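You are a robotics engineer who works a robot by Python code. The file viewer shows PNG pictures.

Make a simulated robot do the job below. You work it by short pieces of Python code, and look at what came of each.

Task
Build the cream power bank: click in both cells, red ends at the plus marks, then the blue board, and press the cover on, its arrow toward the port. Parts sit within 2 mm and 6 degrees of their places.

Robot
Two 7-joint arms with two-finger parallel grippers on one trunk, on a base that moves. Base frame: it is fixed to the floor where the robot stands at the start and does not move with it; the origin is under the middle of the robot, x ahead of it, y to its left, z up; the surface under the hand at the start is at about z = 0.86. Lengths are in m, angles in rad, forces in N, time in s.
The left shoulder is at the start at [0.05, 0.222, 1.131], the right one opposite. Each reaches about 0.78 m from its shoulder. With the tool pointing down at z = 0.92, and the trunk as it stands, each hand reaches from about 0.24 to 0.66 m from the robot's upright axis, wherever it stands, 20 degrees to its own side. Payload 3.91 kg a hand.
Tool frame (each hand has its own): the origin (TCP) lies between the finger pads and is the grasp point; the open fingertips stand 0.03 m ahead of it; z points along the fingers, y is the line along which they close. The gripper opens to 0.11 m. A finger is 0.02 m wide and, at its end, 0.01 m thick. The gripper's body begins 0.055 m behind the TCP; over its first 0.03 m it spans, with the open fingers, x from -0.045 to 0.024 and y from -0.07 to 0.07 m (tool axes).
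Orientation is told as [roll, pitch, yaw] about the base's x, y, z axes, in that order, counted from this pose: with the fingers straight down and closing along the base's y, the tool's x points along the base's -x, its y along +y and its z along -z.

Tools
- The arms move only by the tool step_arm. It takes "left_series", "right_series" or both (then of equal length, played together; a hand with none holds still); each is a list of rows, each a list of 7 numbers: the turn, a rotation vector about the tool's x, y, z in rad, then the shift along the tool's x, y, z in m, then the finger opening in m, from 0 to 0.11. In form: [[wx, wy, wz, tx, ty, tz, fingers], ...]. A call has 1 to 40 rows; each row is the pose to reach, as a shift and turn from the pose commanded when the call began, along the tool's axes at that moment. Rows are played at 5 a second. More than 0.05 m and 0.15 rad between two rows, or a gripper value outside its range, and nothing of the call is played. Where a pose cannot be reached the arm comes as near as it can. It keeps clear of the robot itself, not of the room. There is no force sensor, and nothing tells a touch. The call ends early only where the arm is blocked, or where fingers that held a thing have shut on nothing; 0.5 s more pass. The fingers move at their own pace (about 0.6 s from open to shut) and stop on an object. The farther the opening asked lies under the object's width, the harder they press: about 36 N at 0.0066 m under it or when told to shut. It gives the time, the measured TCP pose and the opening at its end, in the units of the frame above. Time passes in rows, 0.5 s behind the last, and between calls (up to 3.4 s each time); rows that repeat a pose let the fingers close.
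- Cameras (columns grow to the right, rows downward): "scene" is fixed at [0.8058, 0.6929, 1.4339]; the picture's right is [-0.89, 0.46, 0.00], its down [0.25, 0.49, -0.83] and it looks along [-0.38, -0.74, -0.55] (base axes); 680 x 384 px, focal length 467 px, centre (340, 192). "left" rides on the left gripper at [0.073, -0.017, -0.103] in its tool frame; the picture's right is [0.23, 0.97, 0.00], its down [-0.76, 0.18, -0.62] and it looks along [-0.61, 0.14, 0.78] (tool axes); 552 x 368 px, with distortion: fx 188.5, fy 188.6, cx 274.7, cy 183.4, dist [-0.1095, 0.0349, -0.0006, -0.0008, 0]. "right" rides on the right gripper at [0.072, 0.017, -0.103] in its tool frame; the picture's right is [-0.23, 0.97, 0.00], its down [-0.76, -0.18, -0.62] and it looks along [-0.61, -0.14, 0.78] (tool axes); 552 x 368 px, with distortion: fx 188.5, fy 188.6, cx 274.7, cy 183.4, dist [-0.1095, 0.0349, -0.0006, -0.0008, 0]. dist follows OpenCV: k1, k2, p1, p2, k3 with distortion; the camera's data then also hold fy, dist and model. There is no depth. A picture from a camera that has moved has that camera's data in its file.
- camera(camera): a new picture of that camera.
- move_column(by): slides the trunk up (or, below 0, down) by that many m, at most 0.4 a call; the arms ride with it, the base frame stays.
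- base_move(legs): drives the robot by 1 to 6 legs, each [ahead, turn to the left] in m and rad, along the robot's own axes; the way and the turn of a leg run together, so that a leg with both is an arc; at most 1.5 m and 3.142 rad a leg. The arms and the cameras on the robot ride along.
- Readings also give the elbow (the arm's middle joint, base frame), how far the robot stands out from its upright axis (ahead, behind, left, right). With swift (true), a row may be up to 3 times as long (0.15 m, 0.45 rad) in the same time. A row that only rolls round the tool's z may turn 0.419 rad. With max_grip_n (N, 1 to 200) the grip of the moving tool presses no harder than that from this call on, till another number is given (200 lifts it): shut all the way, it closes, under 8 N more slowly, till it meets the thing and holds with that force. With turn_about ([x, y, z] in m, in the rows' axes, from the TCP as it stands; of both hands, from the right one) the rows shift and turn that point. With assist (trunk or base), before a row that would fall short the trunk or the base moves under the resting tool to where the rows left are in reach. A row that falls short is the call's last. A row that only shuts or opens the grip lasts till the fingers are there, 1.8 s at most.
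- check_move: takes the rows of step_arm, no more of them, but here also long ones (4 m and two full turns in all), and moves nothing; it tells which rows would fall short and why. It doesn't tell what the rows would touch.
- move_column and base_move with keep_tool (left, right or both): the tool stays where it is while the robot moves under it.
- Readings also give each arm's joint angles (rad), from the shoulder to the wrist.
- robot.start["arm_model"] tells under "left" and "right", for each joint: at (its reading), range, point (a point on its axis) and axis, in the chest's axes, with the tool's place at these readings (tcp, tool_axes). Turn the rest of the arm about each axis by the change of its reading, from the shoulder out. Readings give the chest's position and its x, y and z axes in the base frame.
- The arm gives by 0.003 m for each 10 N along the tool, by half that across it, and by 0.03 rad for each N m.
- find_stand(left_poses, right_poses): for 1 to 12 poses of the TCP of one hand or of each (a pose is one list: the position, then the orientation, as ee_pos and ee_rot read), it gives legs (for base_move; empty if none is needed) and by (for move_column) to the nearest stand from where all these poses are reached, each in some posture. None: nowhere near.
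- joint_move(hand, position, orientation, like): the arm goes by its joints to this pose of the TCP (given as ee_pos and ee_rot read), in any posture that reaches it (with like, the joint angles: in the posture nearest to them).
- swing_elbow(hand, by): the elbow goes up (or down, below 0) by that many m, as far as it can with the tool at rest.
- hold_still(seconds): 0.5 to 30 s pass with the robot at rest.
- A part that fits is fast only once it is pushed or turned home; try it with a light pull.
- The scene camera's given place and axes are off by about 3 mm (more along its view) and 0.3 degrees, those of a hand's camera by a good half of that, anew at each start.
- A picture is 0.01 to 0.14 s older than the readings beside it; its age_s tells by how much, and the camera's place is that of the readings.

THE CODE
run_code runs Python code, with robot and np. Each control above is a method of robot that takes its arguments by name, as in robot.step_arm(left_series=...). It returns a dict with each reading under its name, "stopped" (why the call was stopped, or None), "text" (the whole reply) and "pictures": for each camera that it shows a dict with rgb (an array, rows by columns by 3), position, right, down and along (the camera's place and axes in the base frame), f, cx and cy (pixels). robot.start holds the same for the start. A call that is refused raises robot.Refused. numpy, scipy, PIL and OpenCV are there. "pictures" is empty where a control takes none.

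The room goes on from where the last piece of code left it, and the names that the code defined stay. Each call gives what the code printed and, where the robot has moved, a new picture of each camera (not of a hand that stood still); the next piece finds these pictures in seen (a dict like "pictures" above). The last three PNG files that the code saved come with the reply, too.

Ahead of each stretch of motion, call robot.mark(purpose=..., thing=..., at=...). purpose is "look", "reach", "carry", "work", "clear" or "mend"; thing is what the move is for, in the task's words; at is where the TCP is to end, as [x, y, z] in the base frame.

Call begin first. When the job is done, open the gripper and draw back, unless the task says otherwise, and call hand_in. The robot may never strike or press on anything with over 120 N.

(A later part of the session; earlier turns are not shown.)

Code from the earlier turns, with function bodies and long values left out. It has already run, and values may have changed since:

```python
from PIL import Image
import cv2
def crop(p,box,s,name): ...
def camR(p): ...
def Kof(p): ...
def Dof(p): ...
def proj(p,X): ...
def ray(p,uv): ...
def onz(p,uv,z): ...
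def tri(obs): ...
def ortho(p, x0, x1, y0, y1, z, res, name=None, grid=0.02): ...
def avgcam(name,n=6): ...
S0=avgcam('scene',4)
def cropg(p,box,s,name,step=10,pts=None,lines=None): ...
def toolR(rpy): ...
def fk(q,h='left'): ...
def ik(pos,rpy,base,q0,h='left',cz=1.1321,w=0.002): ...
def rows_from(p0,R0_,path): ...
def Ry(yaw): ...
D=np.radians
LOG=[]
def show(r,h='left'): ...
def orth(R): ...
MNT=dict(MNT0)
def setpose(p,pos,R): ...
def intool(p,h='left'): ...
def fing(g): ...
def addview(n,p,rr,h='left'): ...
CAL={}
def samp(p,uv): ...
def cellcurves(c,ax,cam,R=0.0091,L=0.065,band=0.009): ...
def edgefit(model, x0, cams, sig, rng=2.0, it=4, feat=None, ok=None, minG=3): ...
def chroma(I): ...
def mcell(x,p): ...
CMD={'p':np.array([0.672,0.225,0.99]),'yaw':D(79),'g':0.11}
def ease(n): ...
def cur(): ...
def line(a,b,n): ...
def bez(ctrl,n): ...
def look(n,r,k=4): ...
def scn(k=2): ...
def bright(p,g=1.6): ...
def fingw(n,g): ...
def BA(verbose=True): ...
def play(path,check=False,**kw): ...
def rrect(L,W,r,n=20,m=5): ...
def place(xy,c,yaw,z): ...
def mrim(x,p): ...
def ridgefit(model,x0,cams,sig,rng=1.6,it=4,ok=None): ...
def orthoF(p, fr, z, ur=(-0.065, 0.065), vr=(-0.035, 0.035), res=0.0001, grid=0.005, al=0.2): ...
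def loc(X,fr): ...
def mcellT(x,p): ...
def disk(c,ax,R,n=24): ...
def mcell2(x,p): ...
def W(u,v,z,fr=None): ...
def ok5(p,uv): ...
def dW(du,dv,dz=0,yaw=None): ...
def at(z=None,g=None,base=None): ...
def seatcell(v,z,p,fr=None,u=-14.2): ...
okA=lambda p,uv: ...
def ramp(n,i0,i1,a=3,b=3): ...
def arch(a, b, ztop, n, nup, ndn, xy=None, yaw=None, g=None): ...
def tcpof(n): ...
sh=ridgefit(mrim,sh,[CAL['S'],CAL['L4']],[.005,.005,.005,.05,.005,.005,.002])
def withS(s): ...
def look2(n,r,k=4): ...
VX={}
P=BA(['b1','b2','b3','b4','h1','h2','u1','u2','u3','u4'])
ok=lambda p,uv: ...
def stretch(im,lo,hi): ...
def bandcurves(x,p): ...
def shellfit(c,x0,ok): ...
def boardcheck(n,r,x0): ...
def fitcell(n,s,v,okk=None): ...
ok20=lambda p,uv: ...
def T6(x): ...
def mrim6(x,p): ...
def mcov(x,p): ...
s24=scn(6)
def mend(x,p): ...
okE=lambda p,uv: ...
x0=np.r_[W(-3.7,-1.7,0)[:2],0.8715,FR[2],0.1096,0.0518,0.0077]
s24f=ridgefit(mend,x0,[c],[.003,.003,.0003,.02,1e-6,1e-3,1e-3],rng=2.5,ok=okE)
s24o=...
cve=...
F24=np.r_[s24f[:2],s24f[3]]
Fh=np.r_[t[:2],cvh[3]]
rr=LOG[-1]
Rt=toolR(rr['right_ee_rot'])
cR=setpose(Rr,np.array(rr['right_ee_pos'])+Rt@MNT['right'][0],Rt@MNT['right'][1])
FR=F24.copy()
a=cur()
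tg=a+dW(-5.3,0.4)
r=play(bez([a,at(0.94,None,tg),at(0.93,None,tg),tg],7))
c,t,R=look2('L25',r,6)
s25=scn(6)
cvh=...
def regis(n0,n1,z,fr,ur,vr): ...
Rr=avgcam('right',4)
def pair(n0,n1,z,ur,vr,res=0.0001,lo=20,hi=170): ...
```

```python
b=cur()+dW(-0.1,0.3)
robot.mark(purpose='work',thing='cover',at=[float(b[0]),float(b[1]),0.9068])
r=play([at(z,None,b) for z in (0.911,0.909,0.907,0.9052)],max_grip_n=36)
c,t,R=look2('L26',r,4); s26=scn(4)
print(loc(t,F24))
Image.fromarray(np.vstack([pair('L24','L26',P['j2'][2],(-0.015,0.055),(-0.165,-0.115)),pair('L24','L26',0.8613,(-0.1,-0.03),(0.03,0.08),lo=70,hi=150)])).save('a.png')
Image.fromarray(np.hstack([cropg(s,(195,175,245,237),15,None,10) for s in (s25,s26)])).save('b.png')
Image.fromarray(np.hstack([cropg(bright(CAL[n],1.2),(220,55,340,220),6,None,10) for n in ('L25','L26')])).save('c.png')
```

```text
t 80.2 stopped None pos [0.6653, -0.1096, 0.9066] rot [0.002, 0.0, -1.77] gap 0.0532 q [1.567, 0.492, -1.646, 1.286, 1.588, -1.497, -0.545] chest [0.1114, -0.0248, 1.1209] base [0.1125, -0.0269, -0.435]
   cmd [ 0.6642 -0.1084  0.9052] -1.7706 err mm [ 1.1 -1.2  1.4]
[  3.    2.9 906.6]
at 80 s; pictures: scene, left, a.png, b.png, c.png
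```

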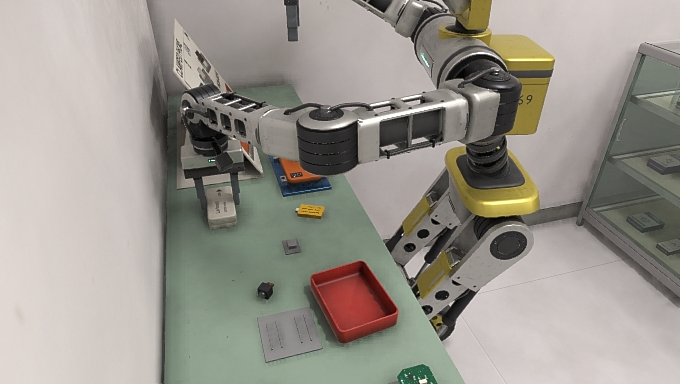

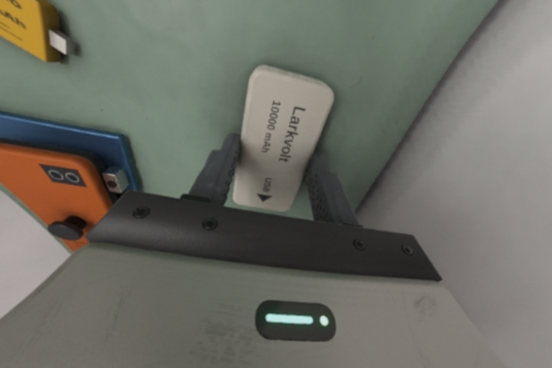

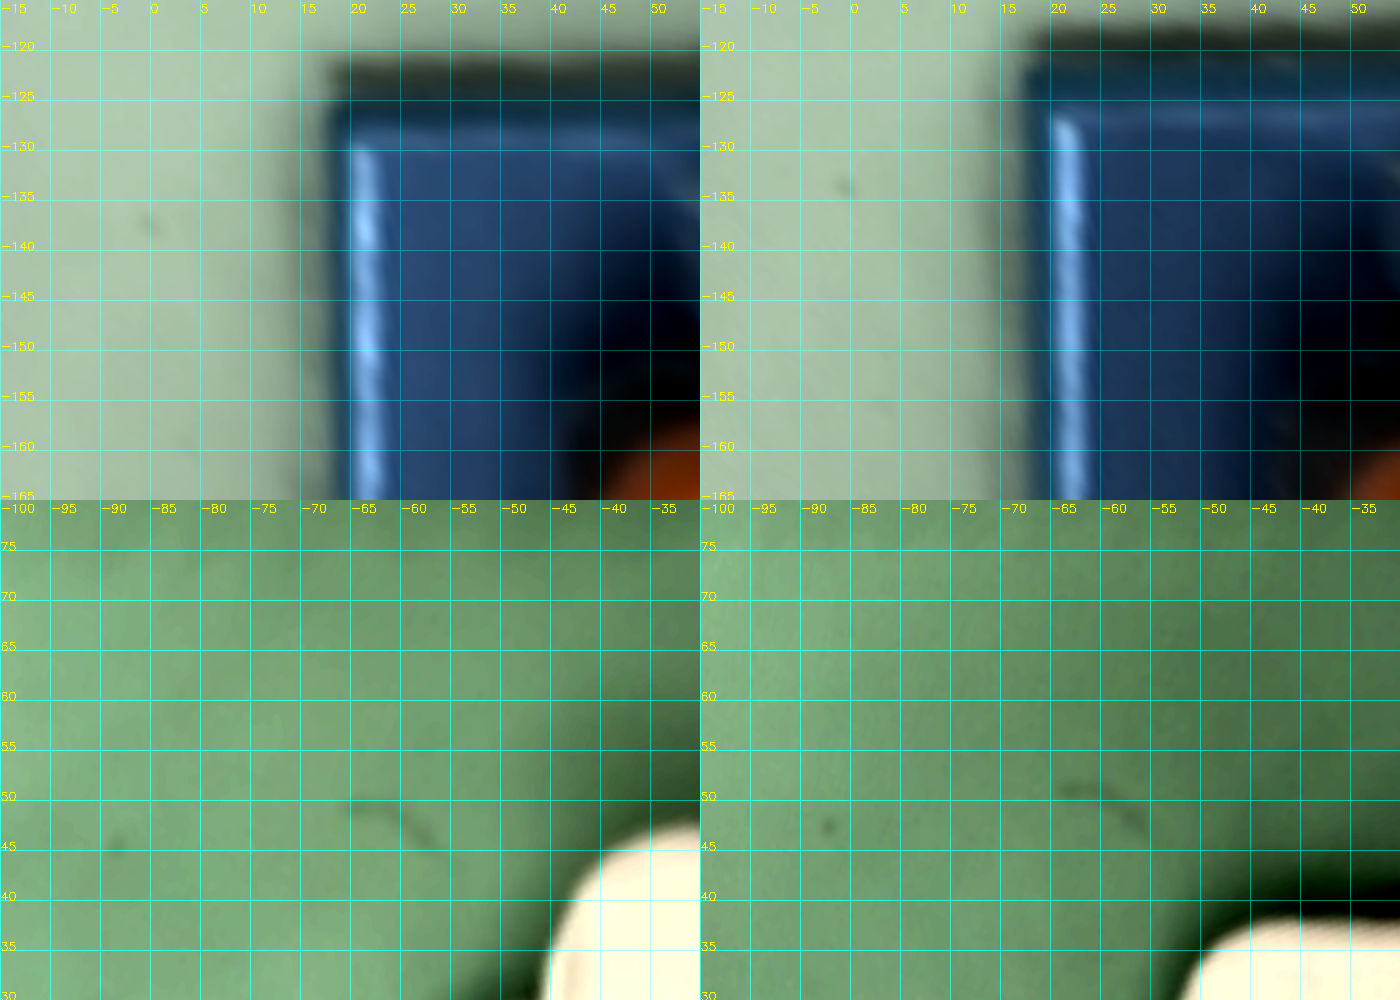

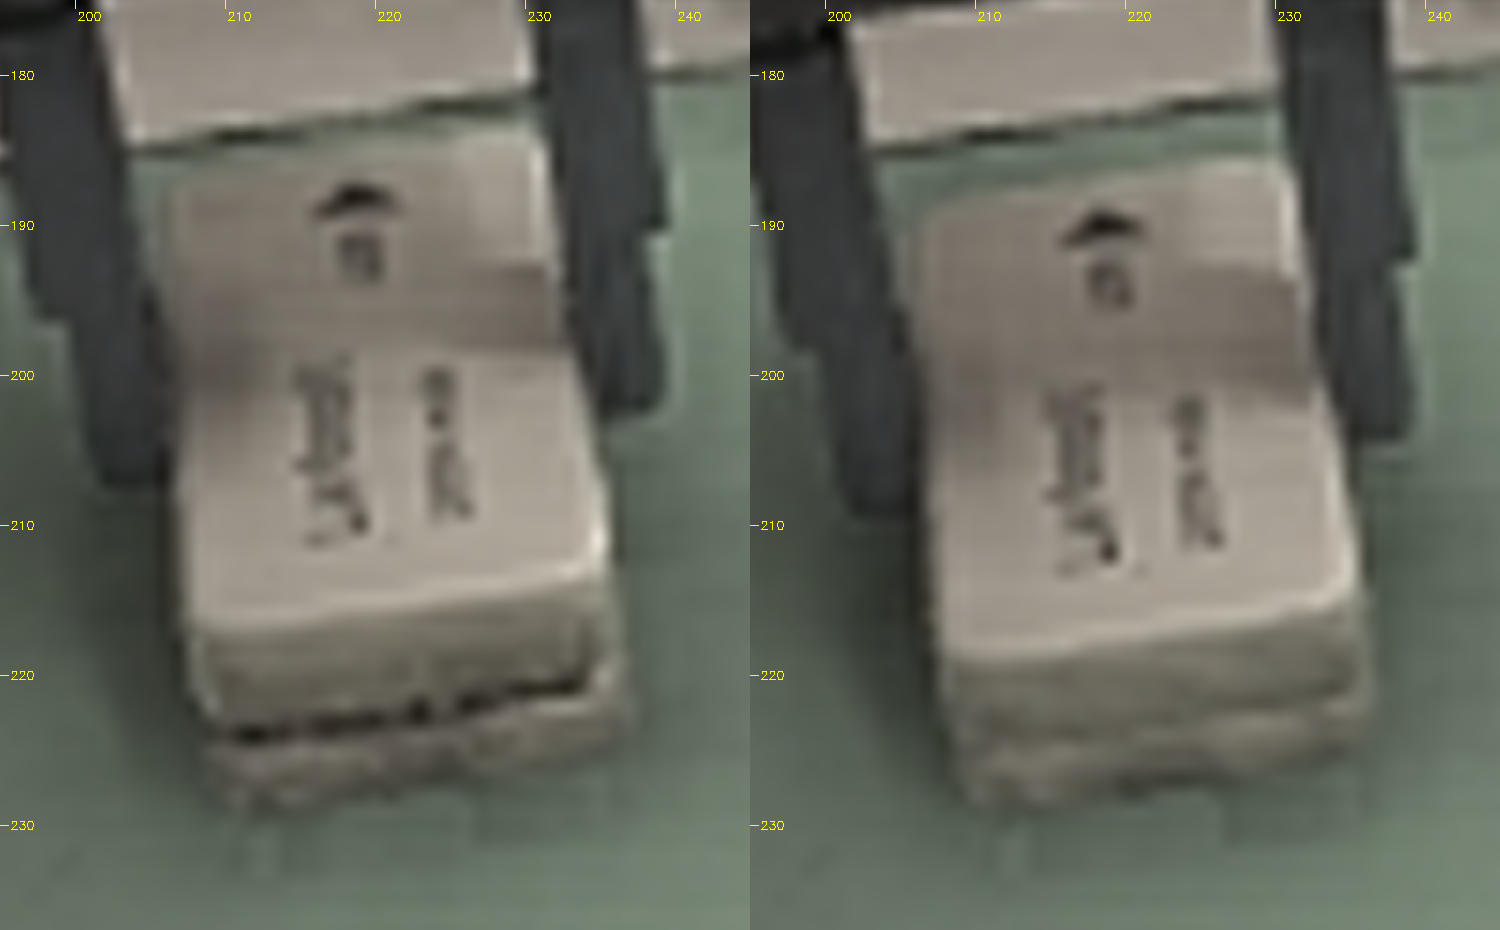

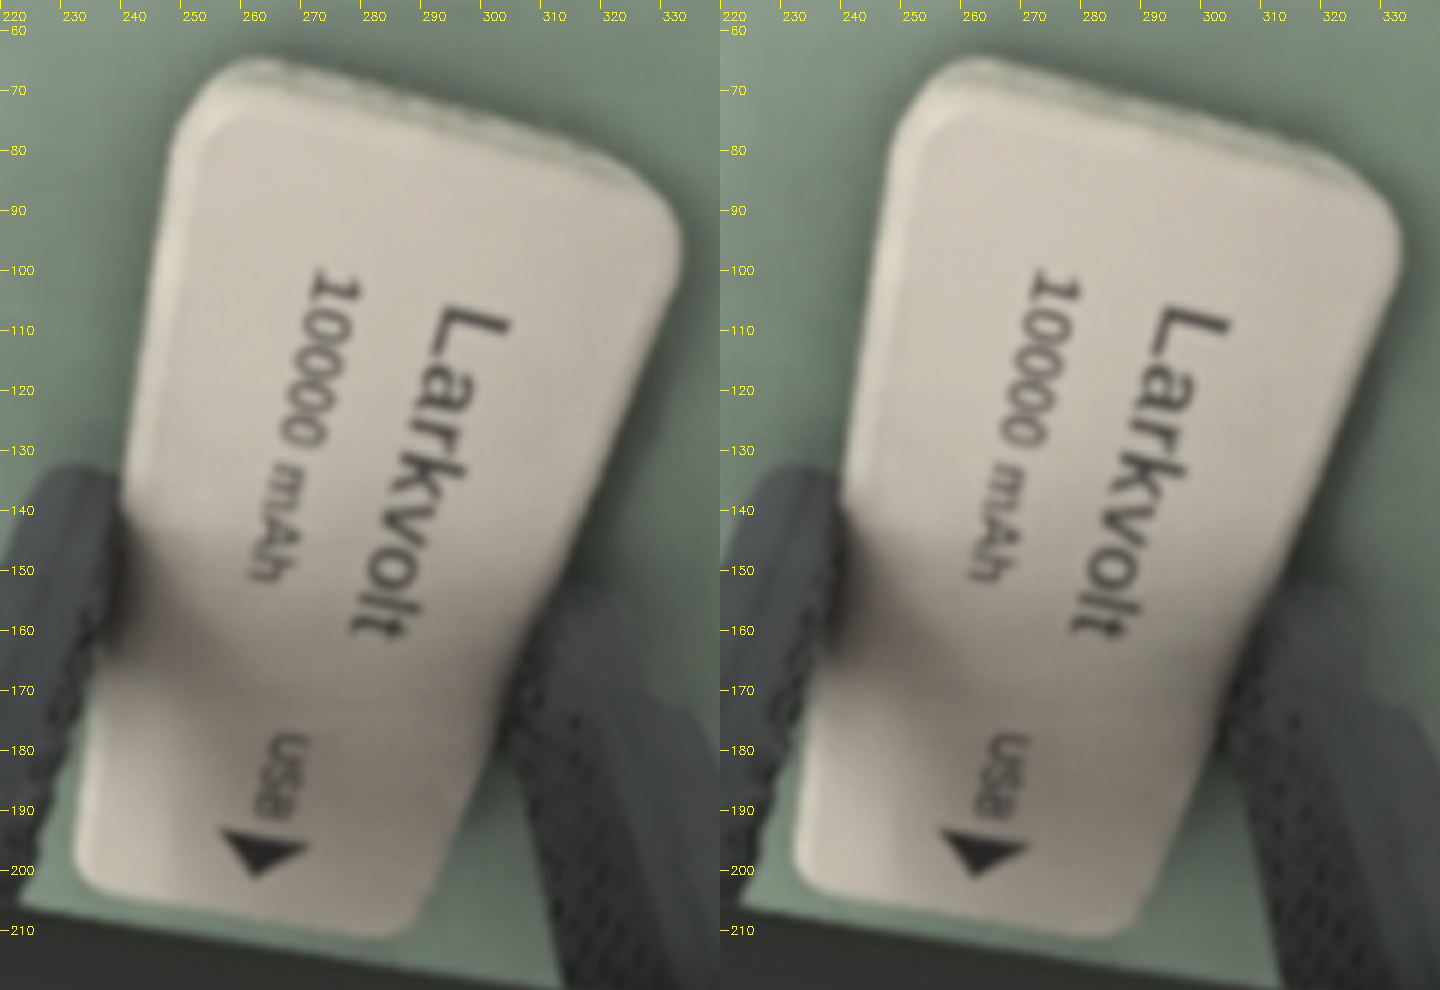

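```python
r=play([at(z) for z in (0.902,0.899,0.897,0.8968,0.9,0.9045,0.908,0.9105,0.9115)])
c,t,R=look2('L27',r,4); s27=scn(4)
Image.fromarray(np.hstack([cropg(s,(195,175,245,237),15,None,10) for s in (s26,s27)])).save('b.png')
Image.fromarray(np.hstack([cropg(bright(CAL[n],1.2),(220,55,340,220),6,None,10) for n in ('L26','L27')])).save('c.png')
Rr2=avgcam('right',4)
Image.fromarray(np.hstack([cropg(bright(q,1.2),(370,95,440,157),11,None,10) for q in (Rr,Rr2)])).save('a.png')
```

```text
t 82.5 stopped None pos [0.6651, -0.1075, 0.9105] rot [0.0, 0.0, -1.77] gap 0.0532 q [1.569, 0.497, -1.635, 1.293, 1.588, -1.506, -0.543] chest [0.112, -0.025, 1.1208] base [0.1125, -0.0269, -0.435]
   cmd [ 0.6642 -0.1084  0.9115] -1.7706 err mm [ 0.9  0.9 -1. ]
at 82 s; pictures: scene, left, b.png, c.png, a.png
```

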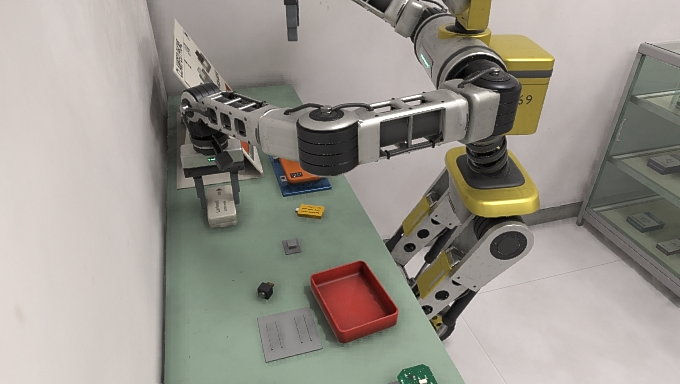

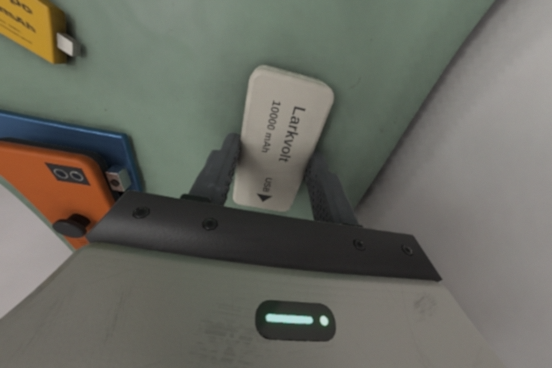

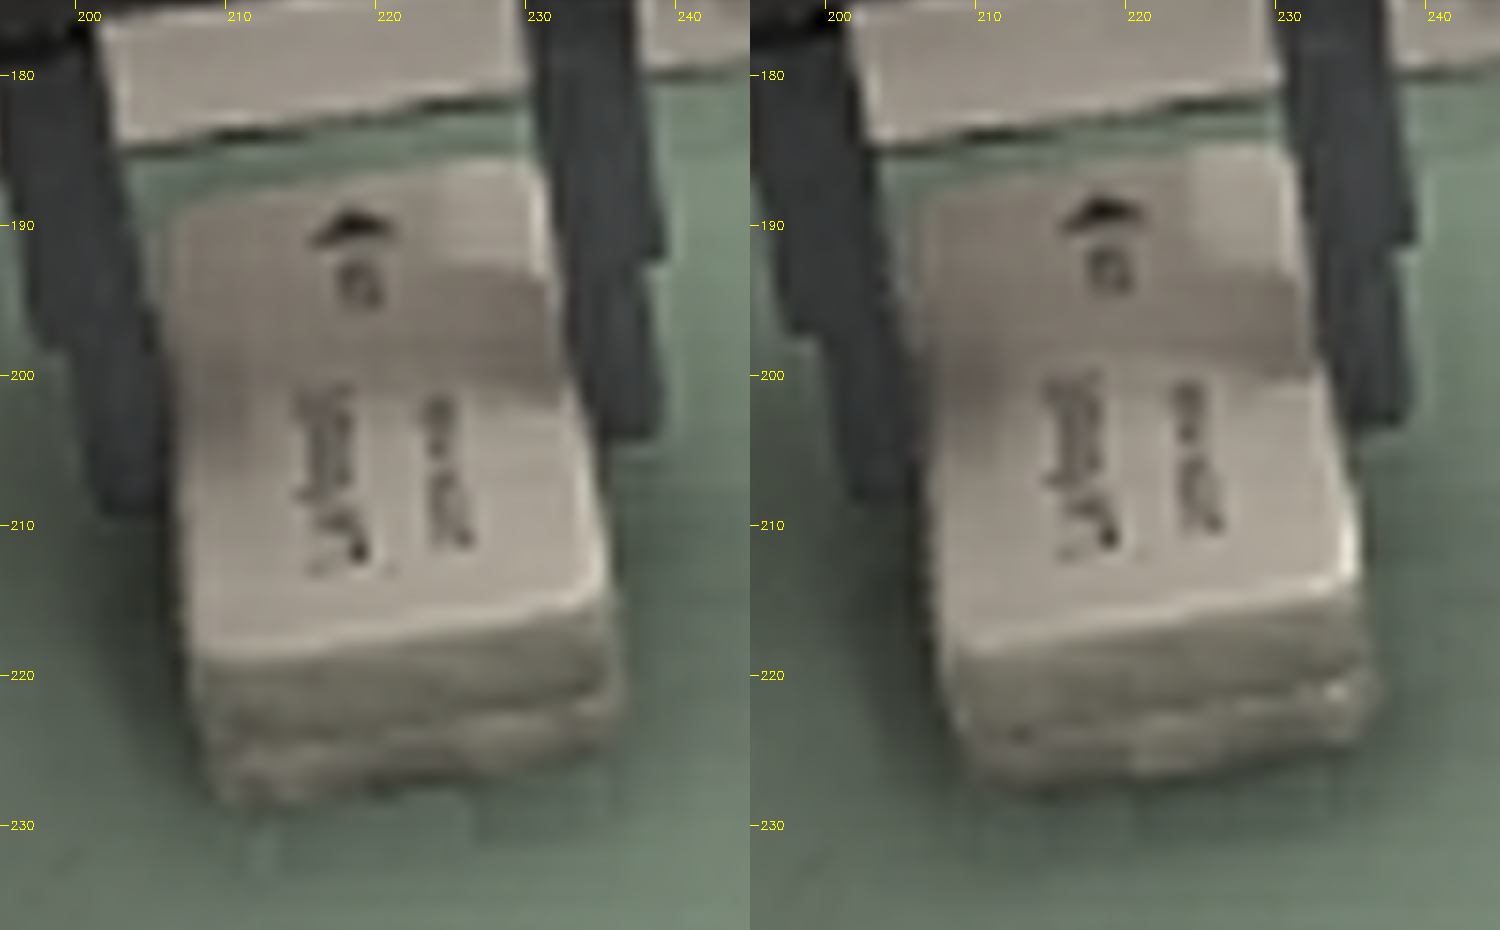

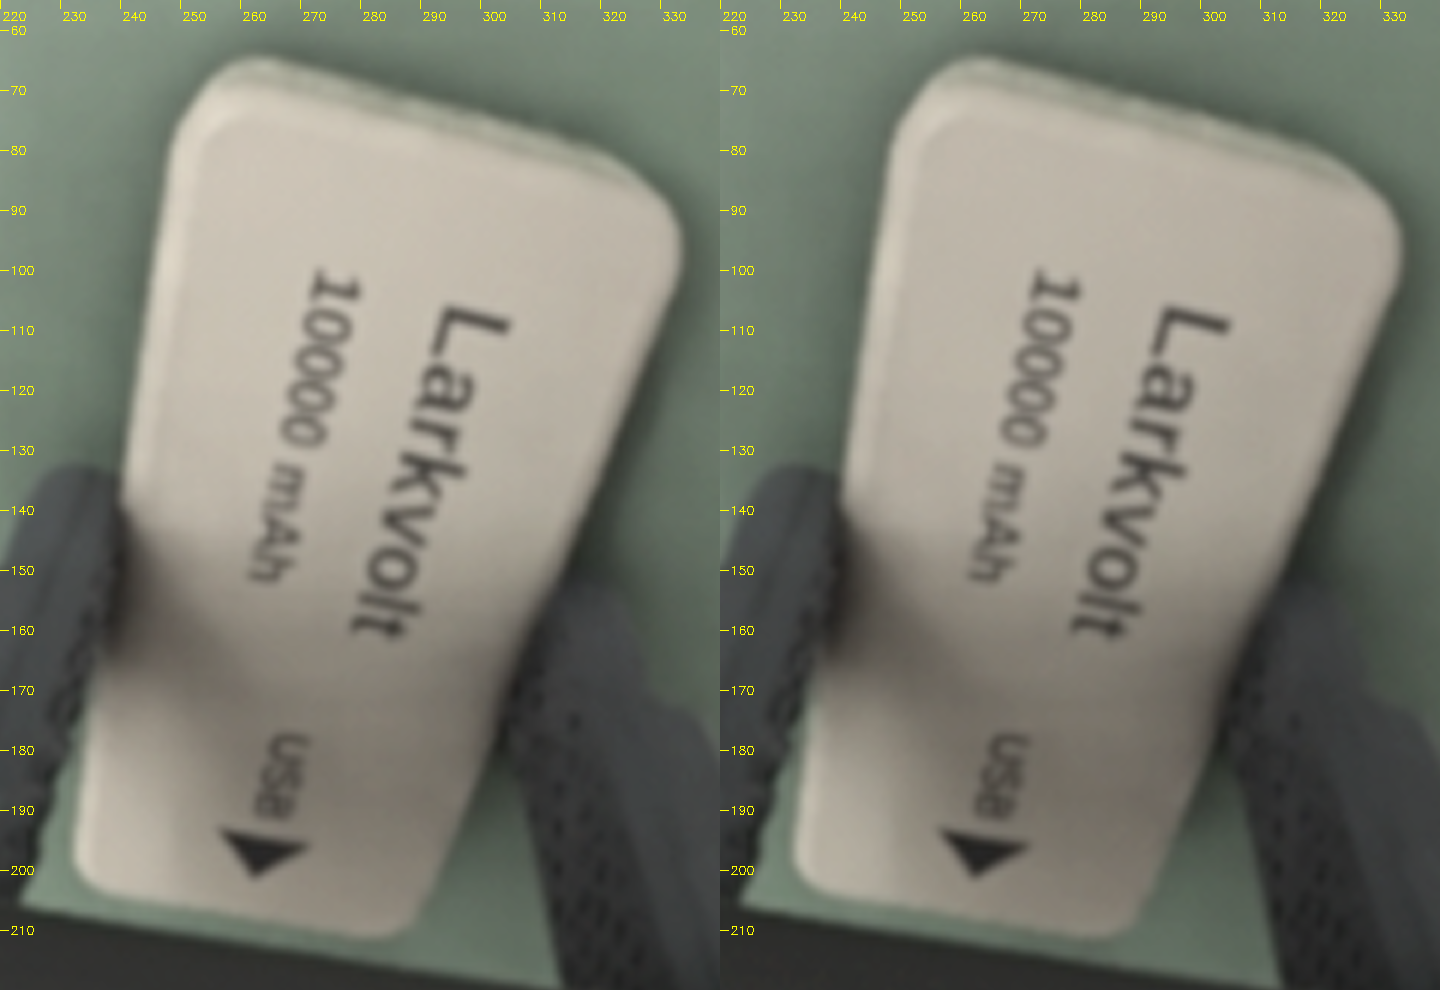

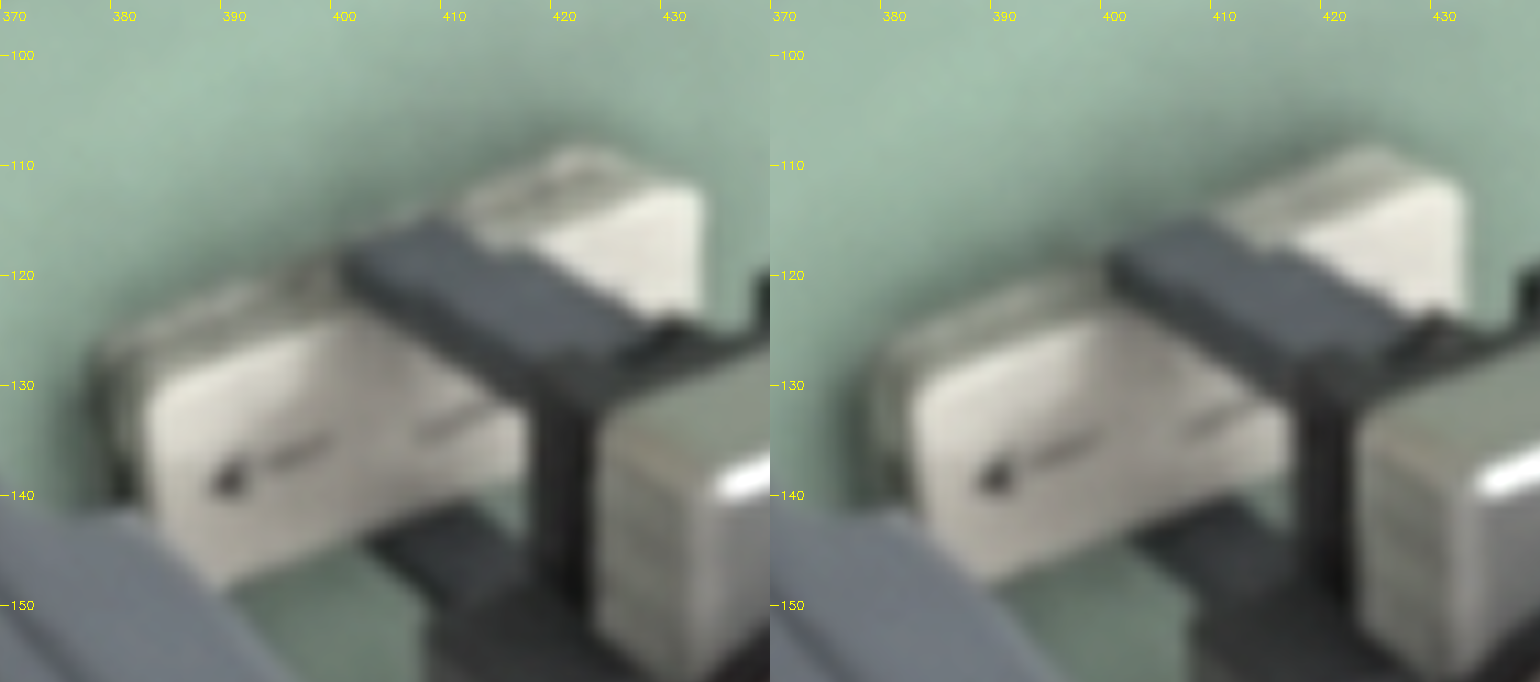

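```python
zs=np.arange(0.850,0.896,0.001)
for nm,s in (('gap',s25),('closed',s26),('pulled',s27)):
    q=withS(s); pr=[samp(q,proj(q,np.array([W(-56,v,z,F24) for v in range(-16,19,2)])))[:,0].mean() for z in zs]
    print(nm,np.round(pr).astype(int))
print(np.round(zs*1000-800).astype(int))
Image.fromarray(np.hstack([cropg(bright(s,1.4),(200,210,243,235),12,None,10) for s in (s25,s26,s27)])).save('a.png')
```

```text
gap [104 102  99  96  94  93  92  91  90  89  88  88  87  84  79  77  79  83  87  90  93  97 104 108 102  85  66  56  63  79  92  97  96  94  95  99 105
 110 114 115 116 118 127 143 162 175 178]
closed [104 102 100  97  94  93  92  92  91  89  88  88  87  84  79  77  78  84  90  96 101 106 111 113 108  99  93  94  98 103 105 107 108 110 111 112 114
 120 134 153 170 178 176 169 165 165 166]
pulled [102 100  98  95  91  87  85  84  83  82  80  79  77  74  70  65  64  69  78  87  93  95  98 102 108 113 111 104  97  96  99 103 105 106 108 111 115
 117 119 123 134 152 170 180 178 172 166]
[50 51 52 53 54 55 56 57 58 59 60 61 62 63 64 65 66 67 68 69 70 71 72 73 74 75 76 77 78 79 80 81 82 83 84 85 86 87 88 89 90 91 92 93 94 95 96]
at 82 s; pictures: a.png
```

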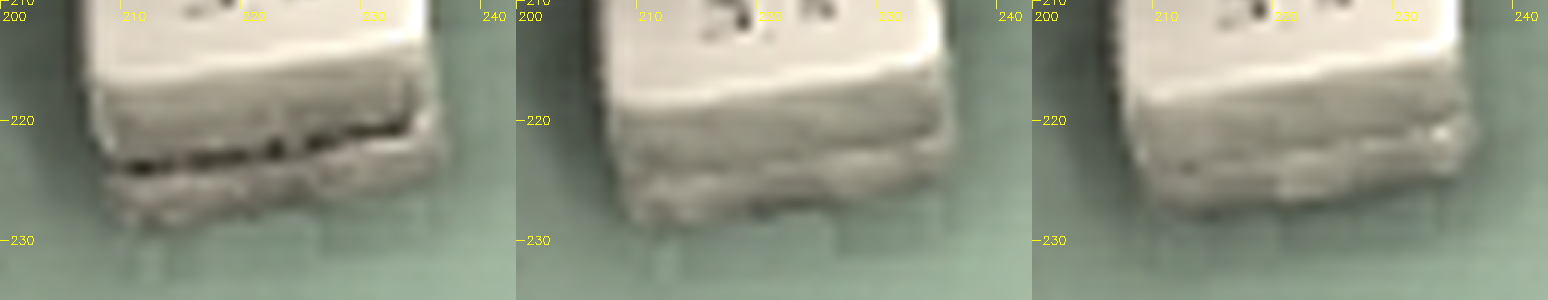

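```python
e=np.array([0.6,-0.03,1.02,CMD['yaw'],0.08])
robot.mark(purpose='clear',thing='power bank',at=[float(v) for v in e[:3]])
a=at(0.9072,0.08)
r=play([at(0.909),at(0.9072),a]+bez([a,at(0.98,0.08),at(0.99,0.08),e],10))
c,t,R=look2('L28',r,4); s28=scn(4); Rr3=avgcam('right',4)
Image.fromarray(np.hstack([cropg(q,(160,10,440,384),2.8,None,0) for q in (S0,s28)])).save('a.png')
Image.fromarray(np.hstack([cropg(s28,(195,175,245,237),12,None,10),cropg(bright(Rr3,1.1),(370,95,440,157),12,None,10)])).save('b.png')
```

```text
t 85.6 stopped None pos [0.5992, -0.0302, 1.0195] rot [0.003, 0.0, -1.77] gap 0.0798 q [1.751, 0.803, -1.52, 1.756, 1.728, -1.724, -0.37] chest [0.1116, -0.0241, 1.1219] base [0.1125, -0.0269, -0.435]
   cmd [ 0.6  -0.03  1.02] -1.7706 err mm [-0.8 -0.2 -0.5]
at 86 s; pictures: scene, left, a.png, b.png
```

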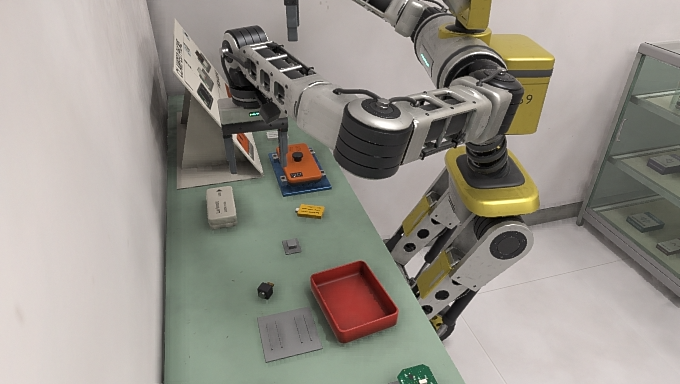

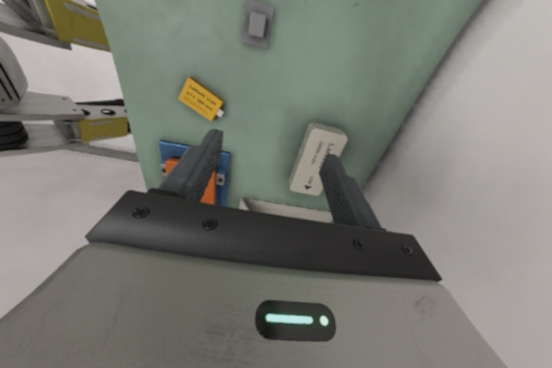

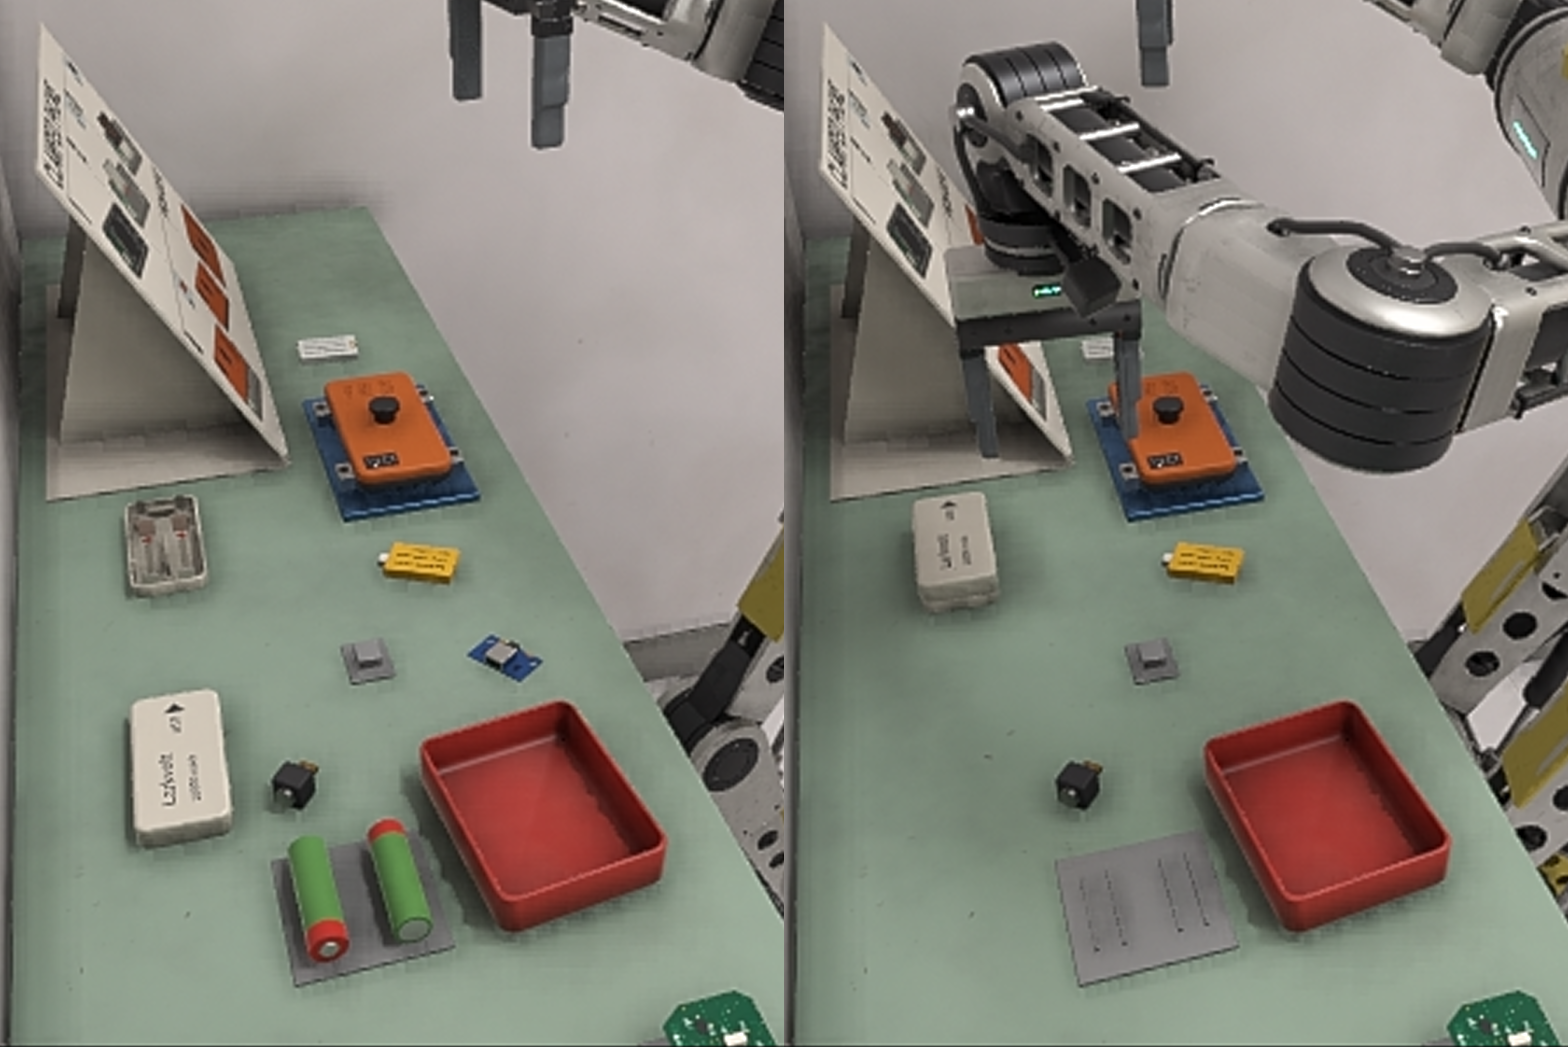

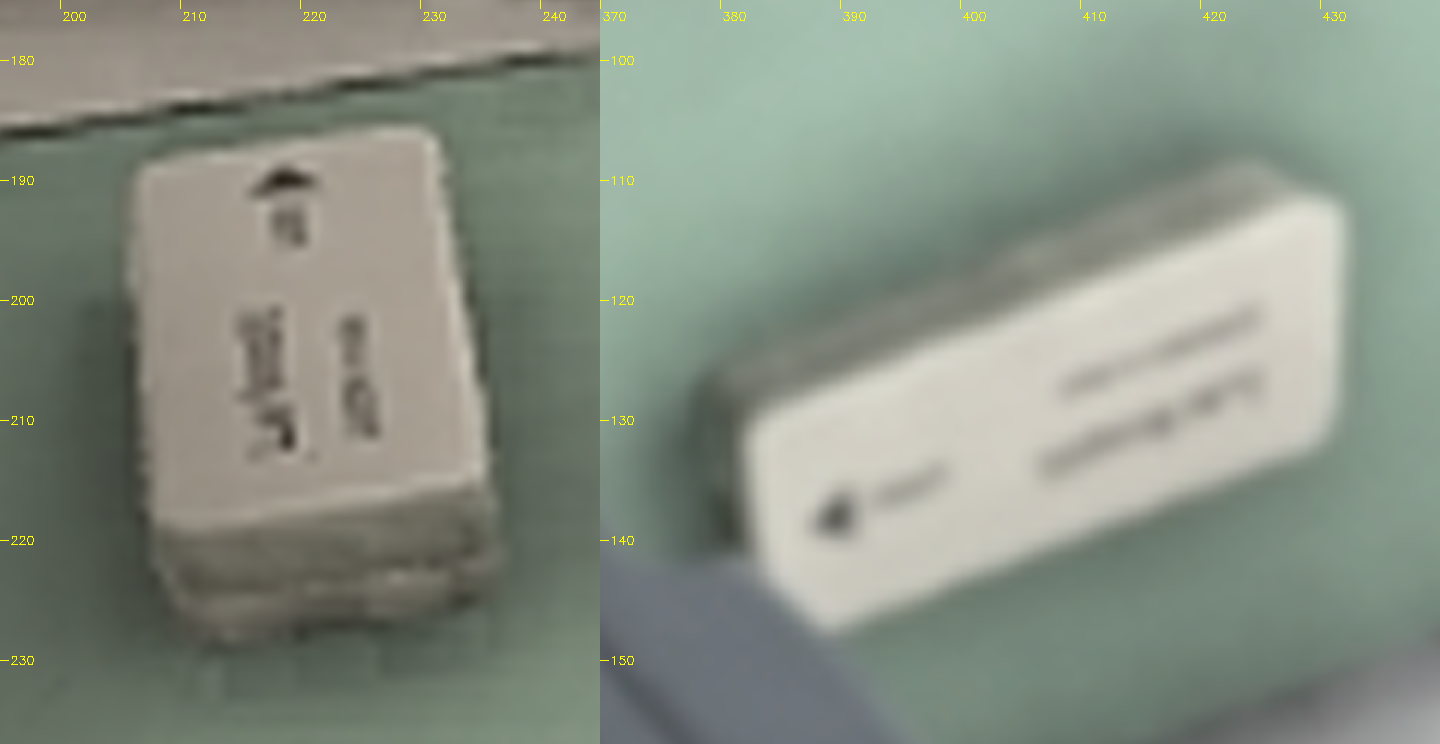

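Request:
hand_in()

```text
Handed in.
```

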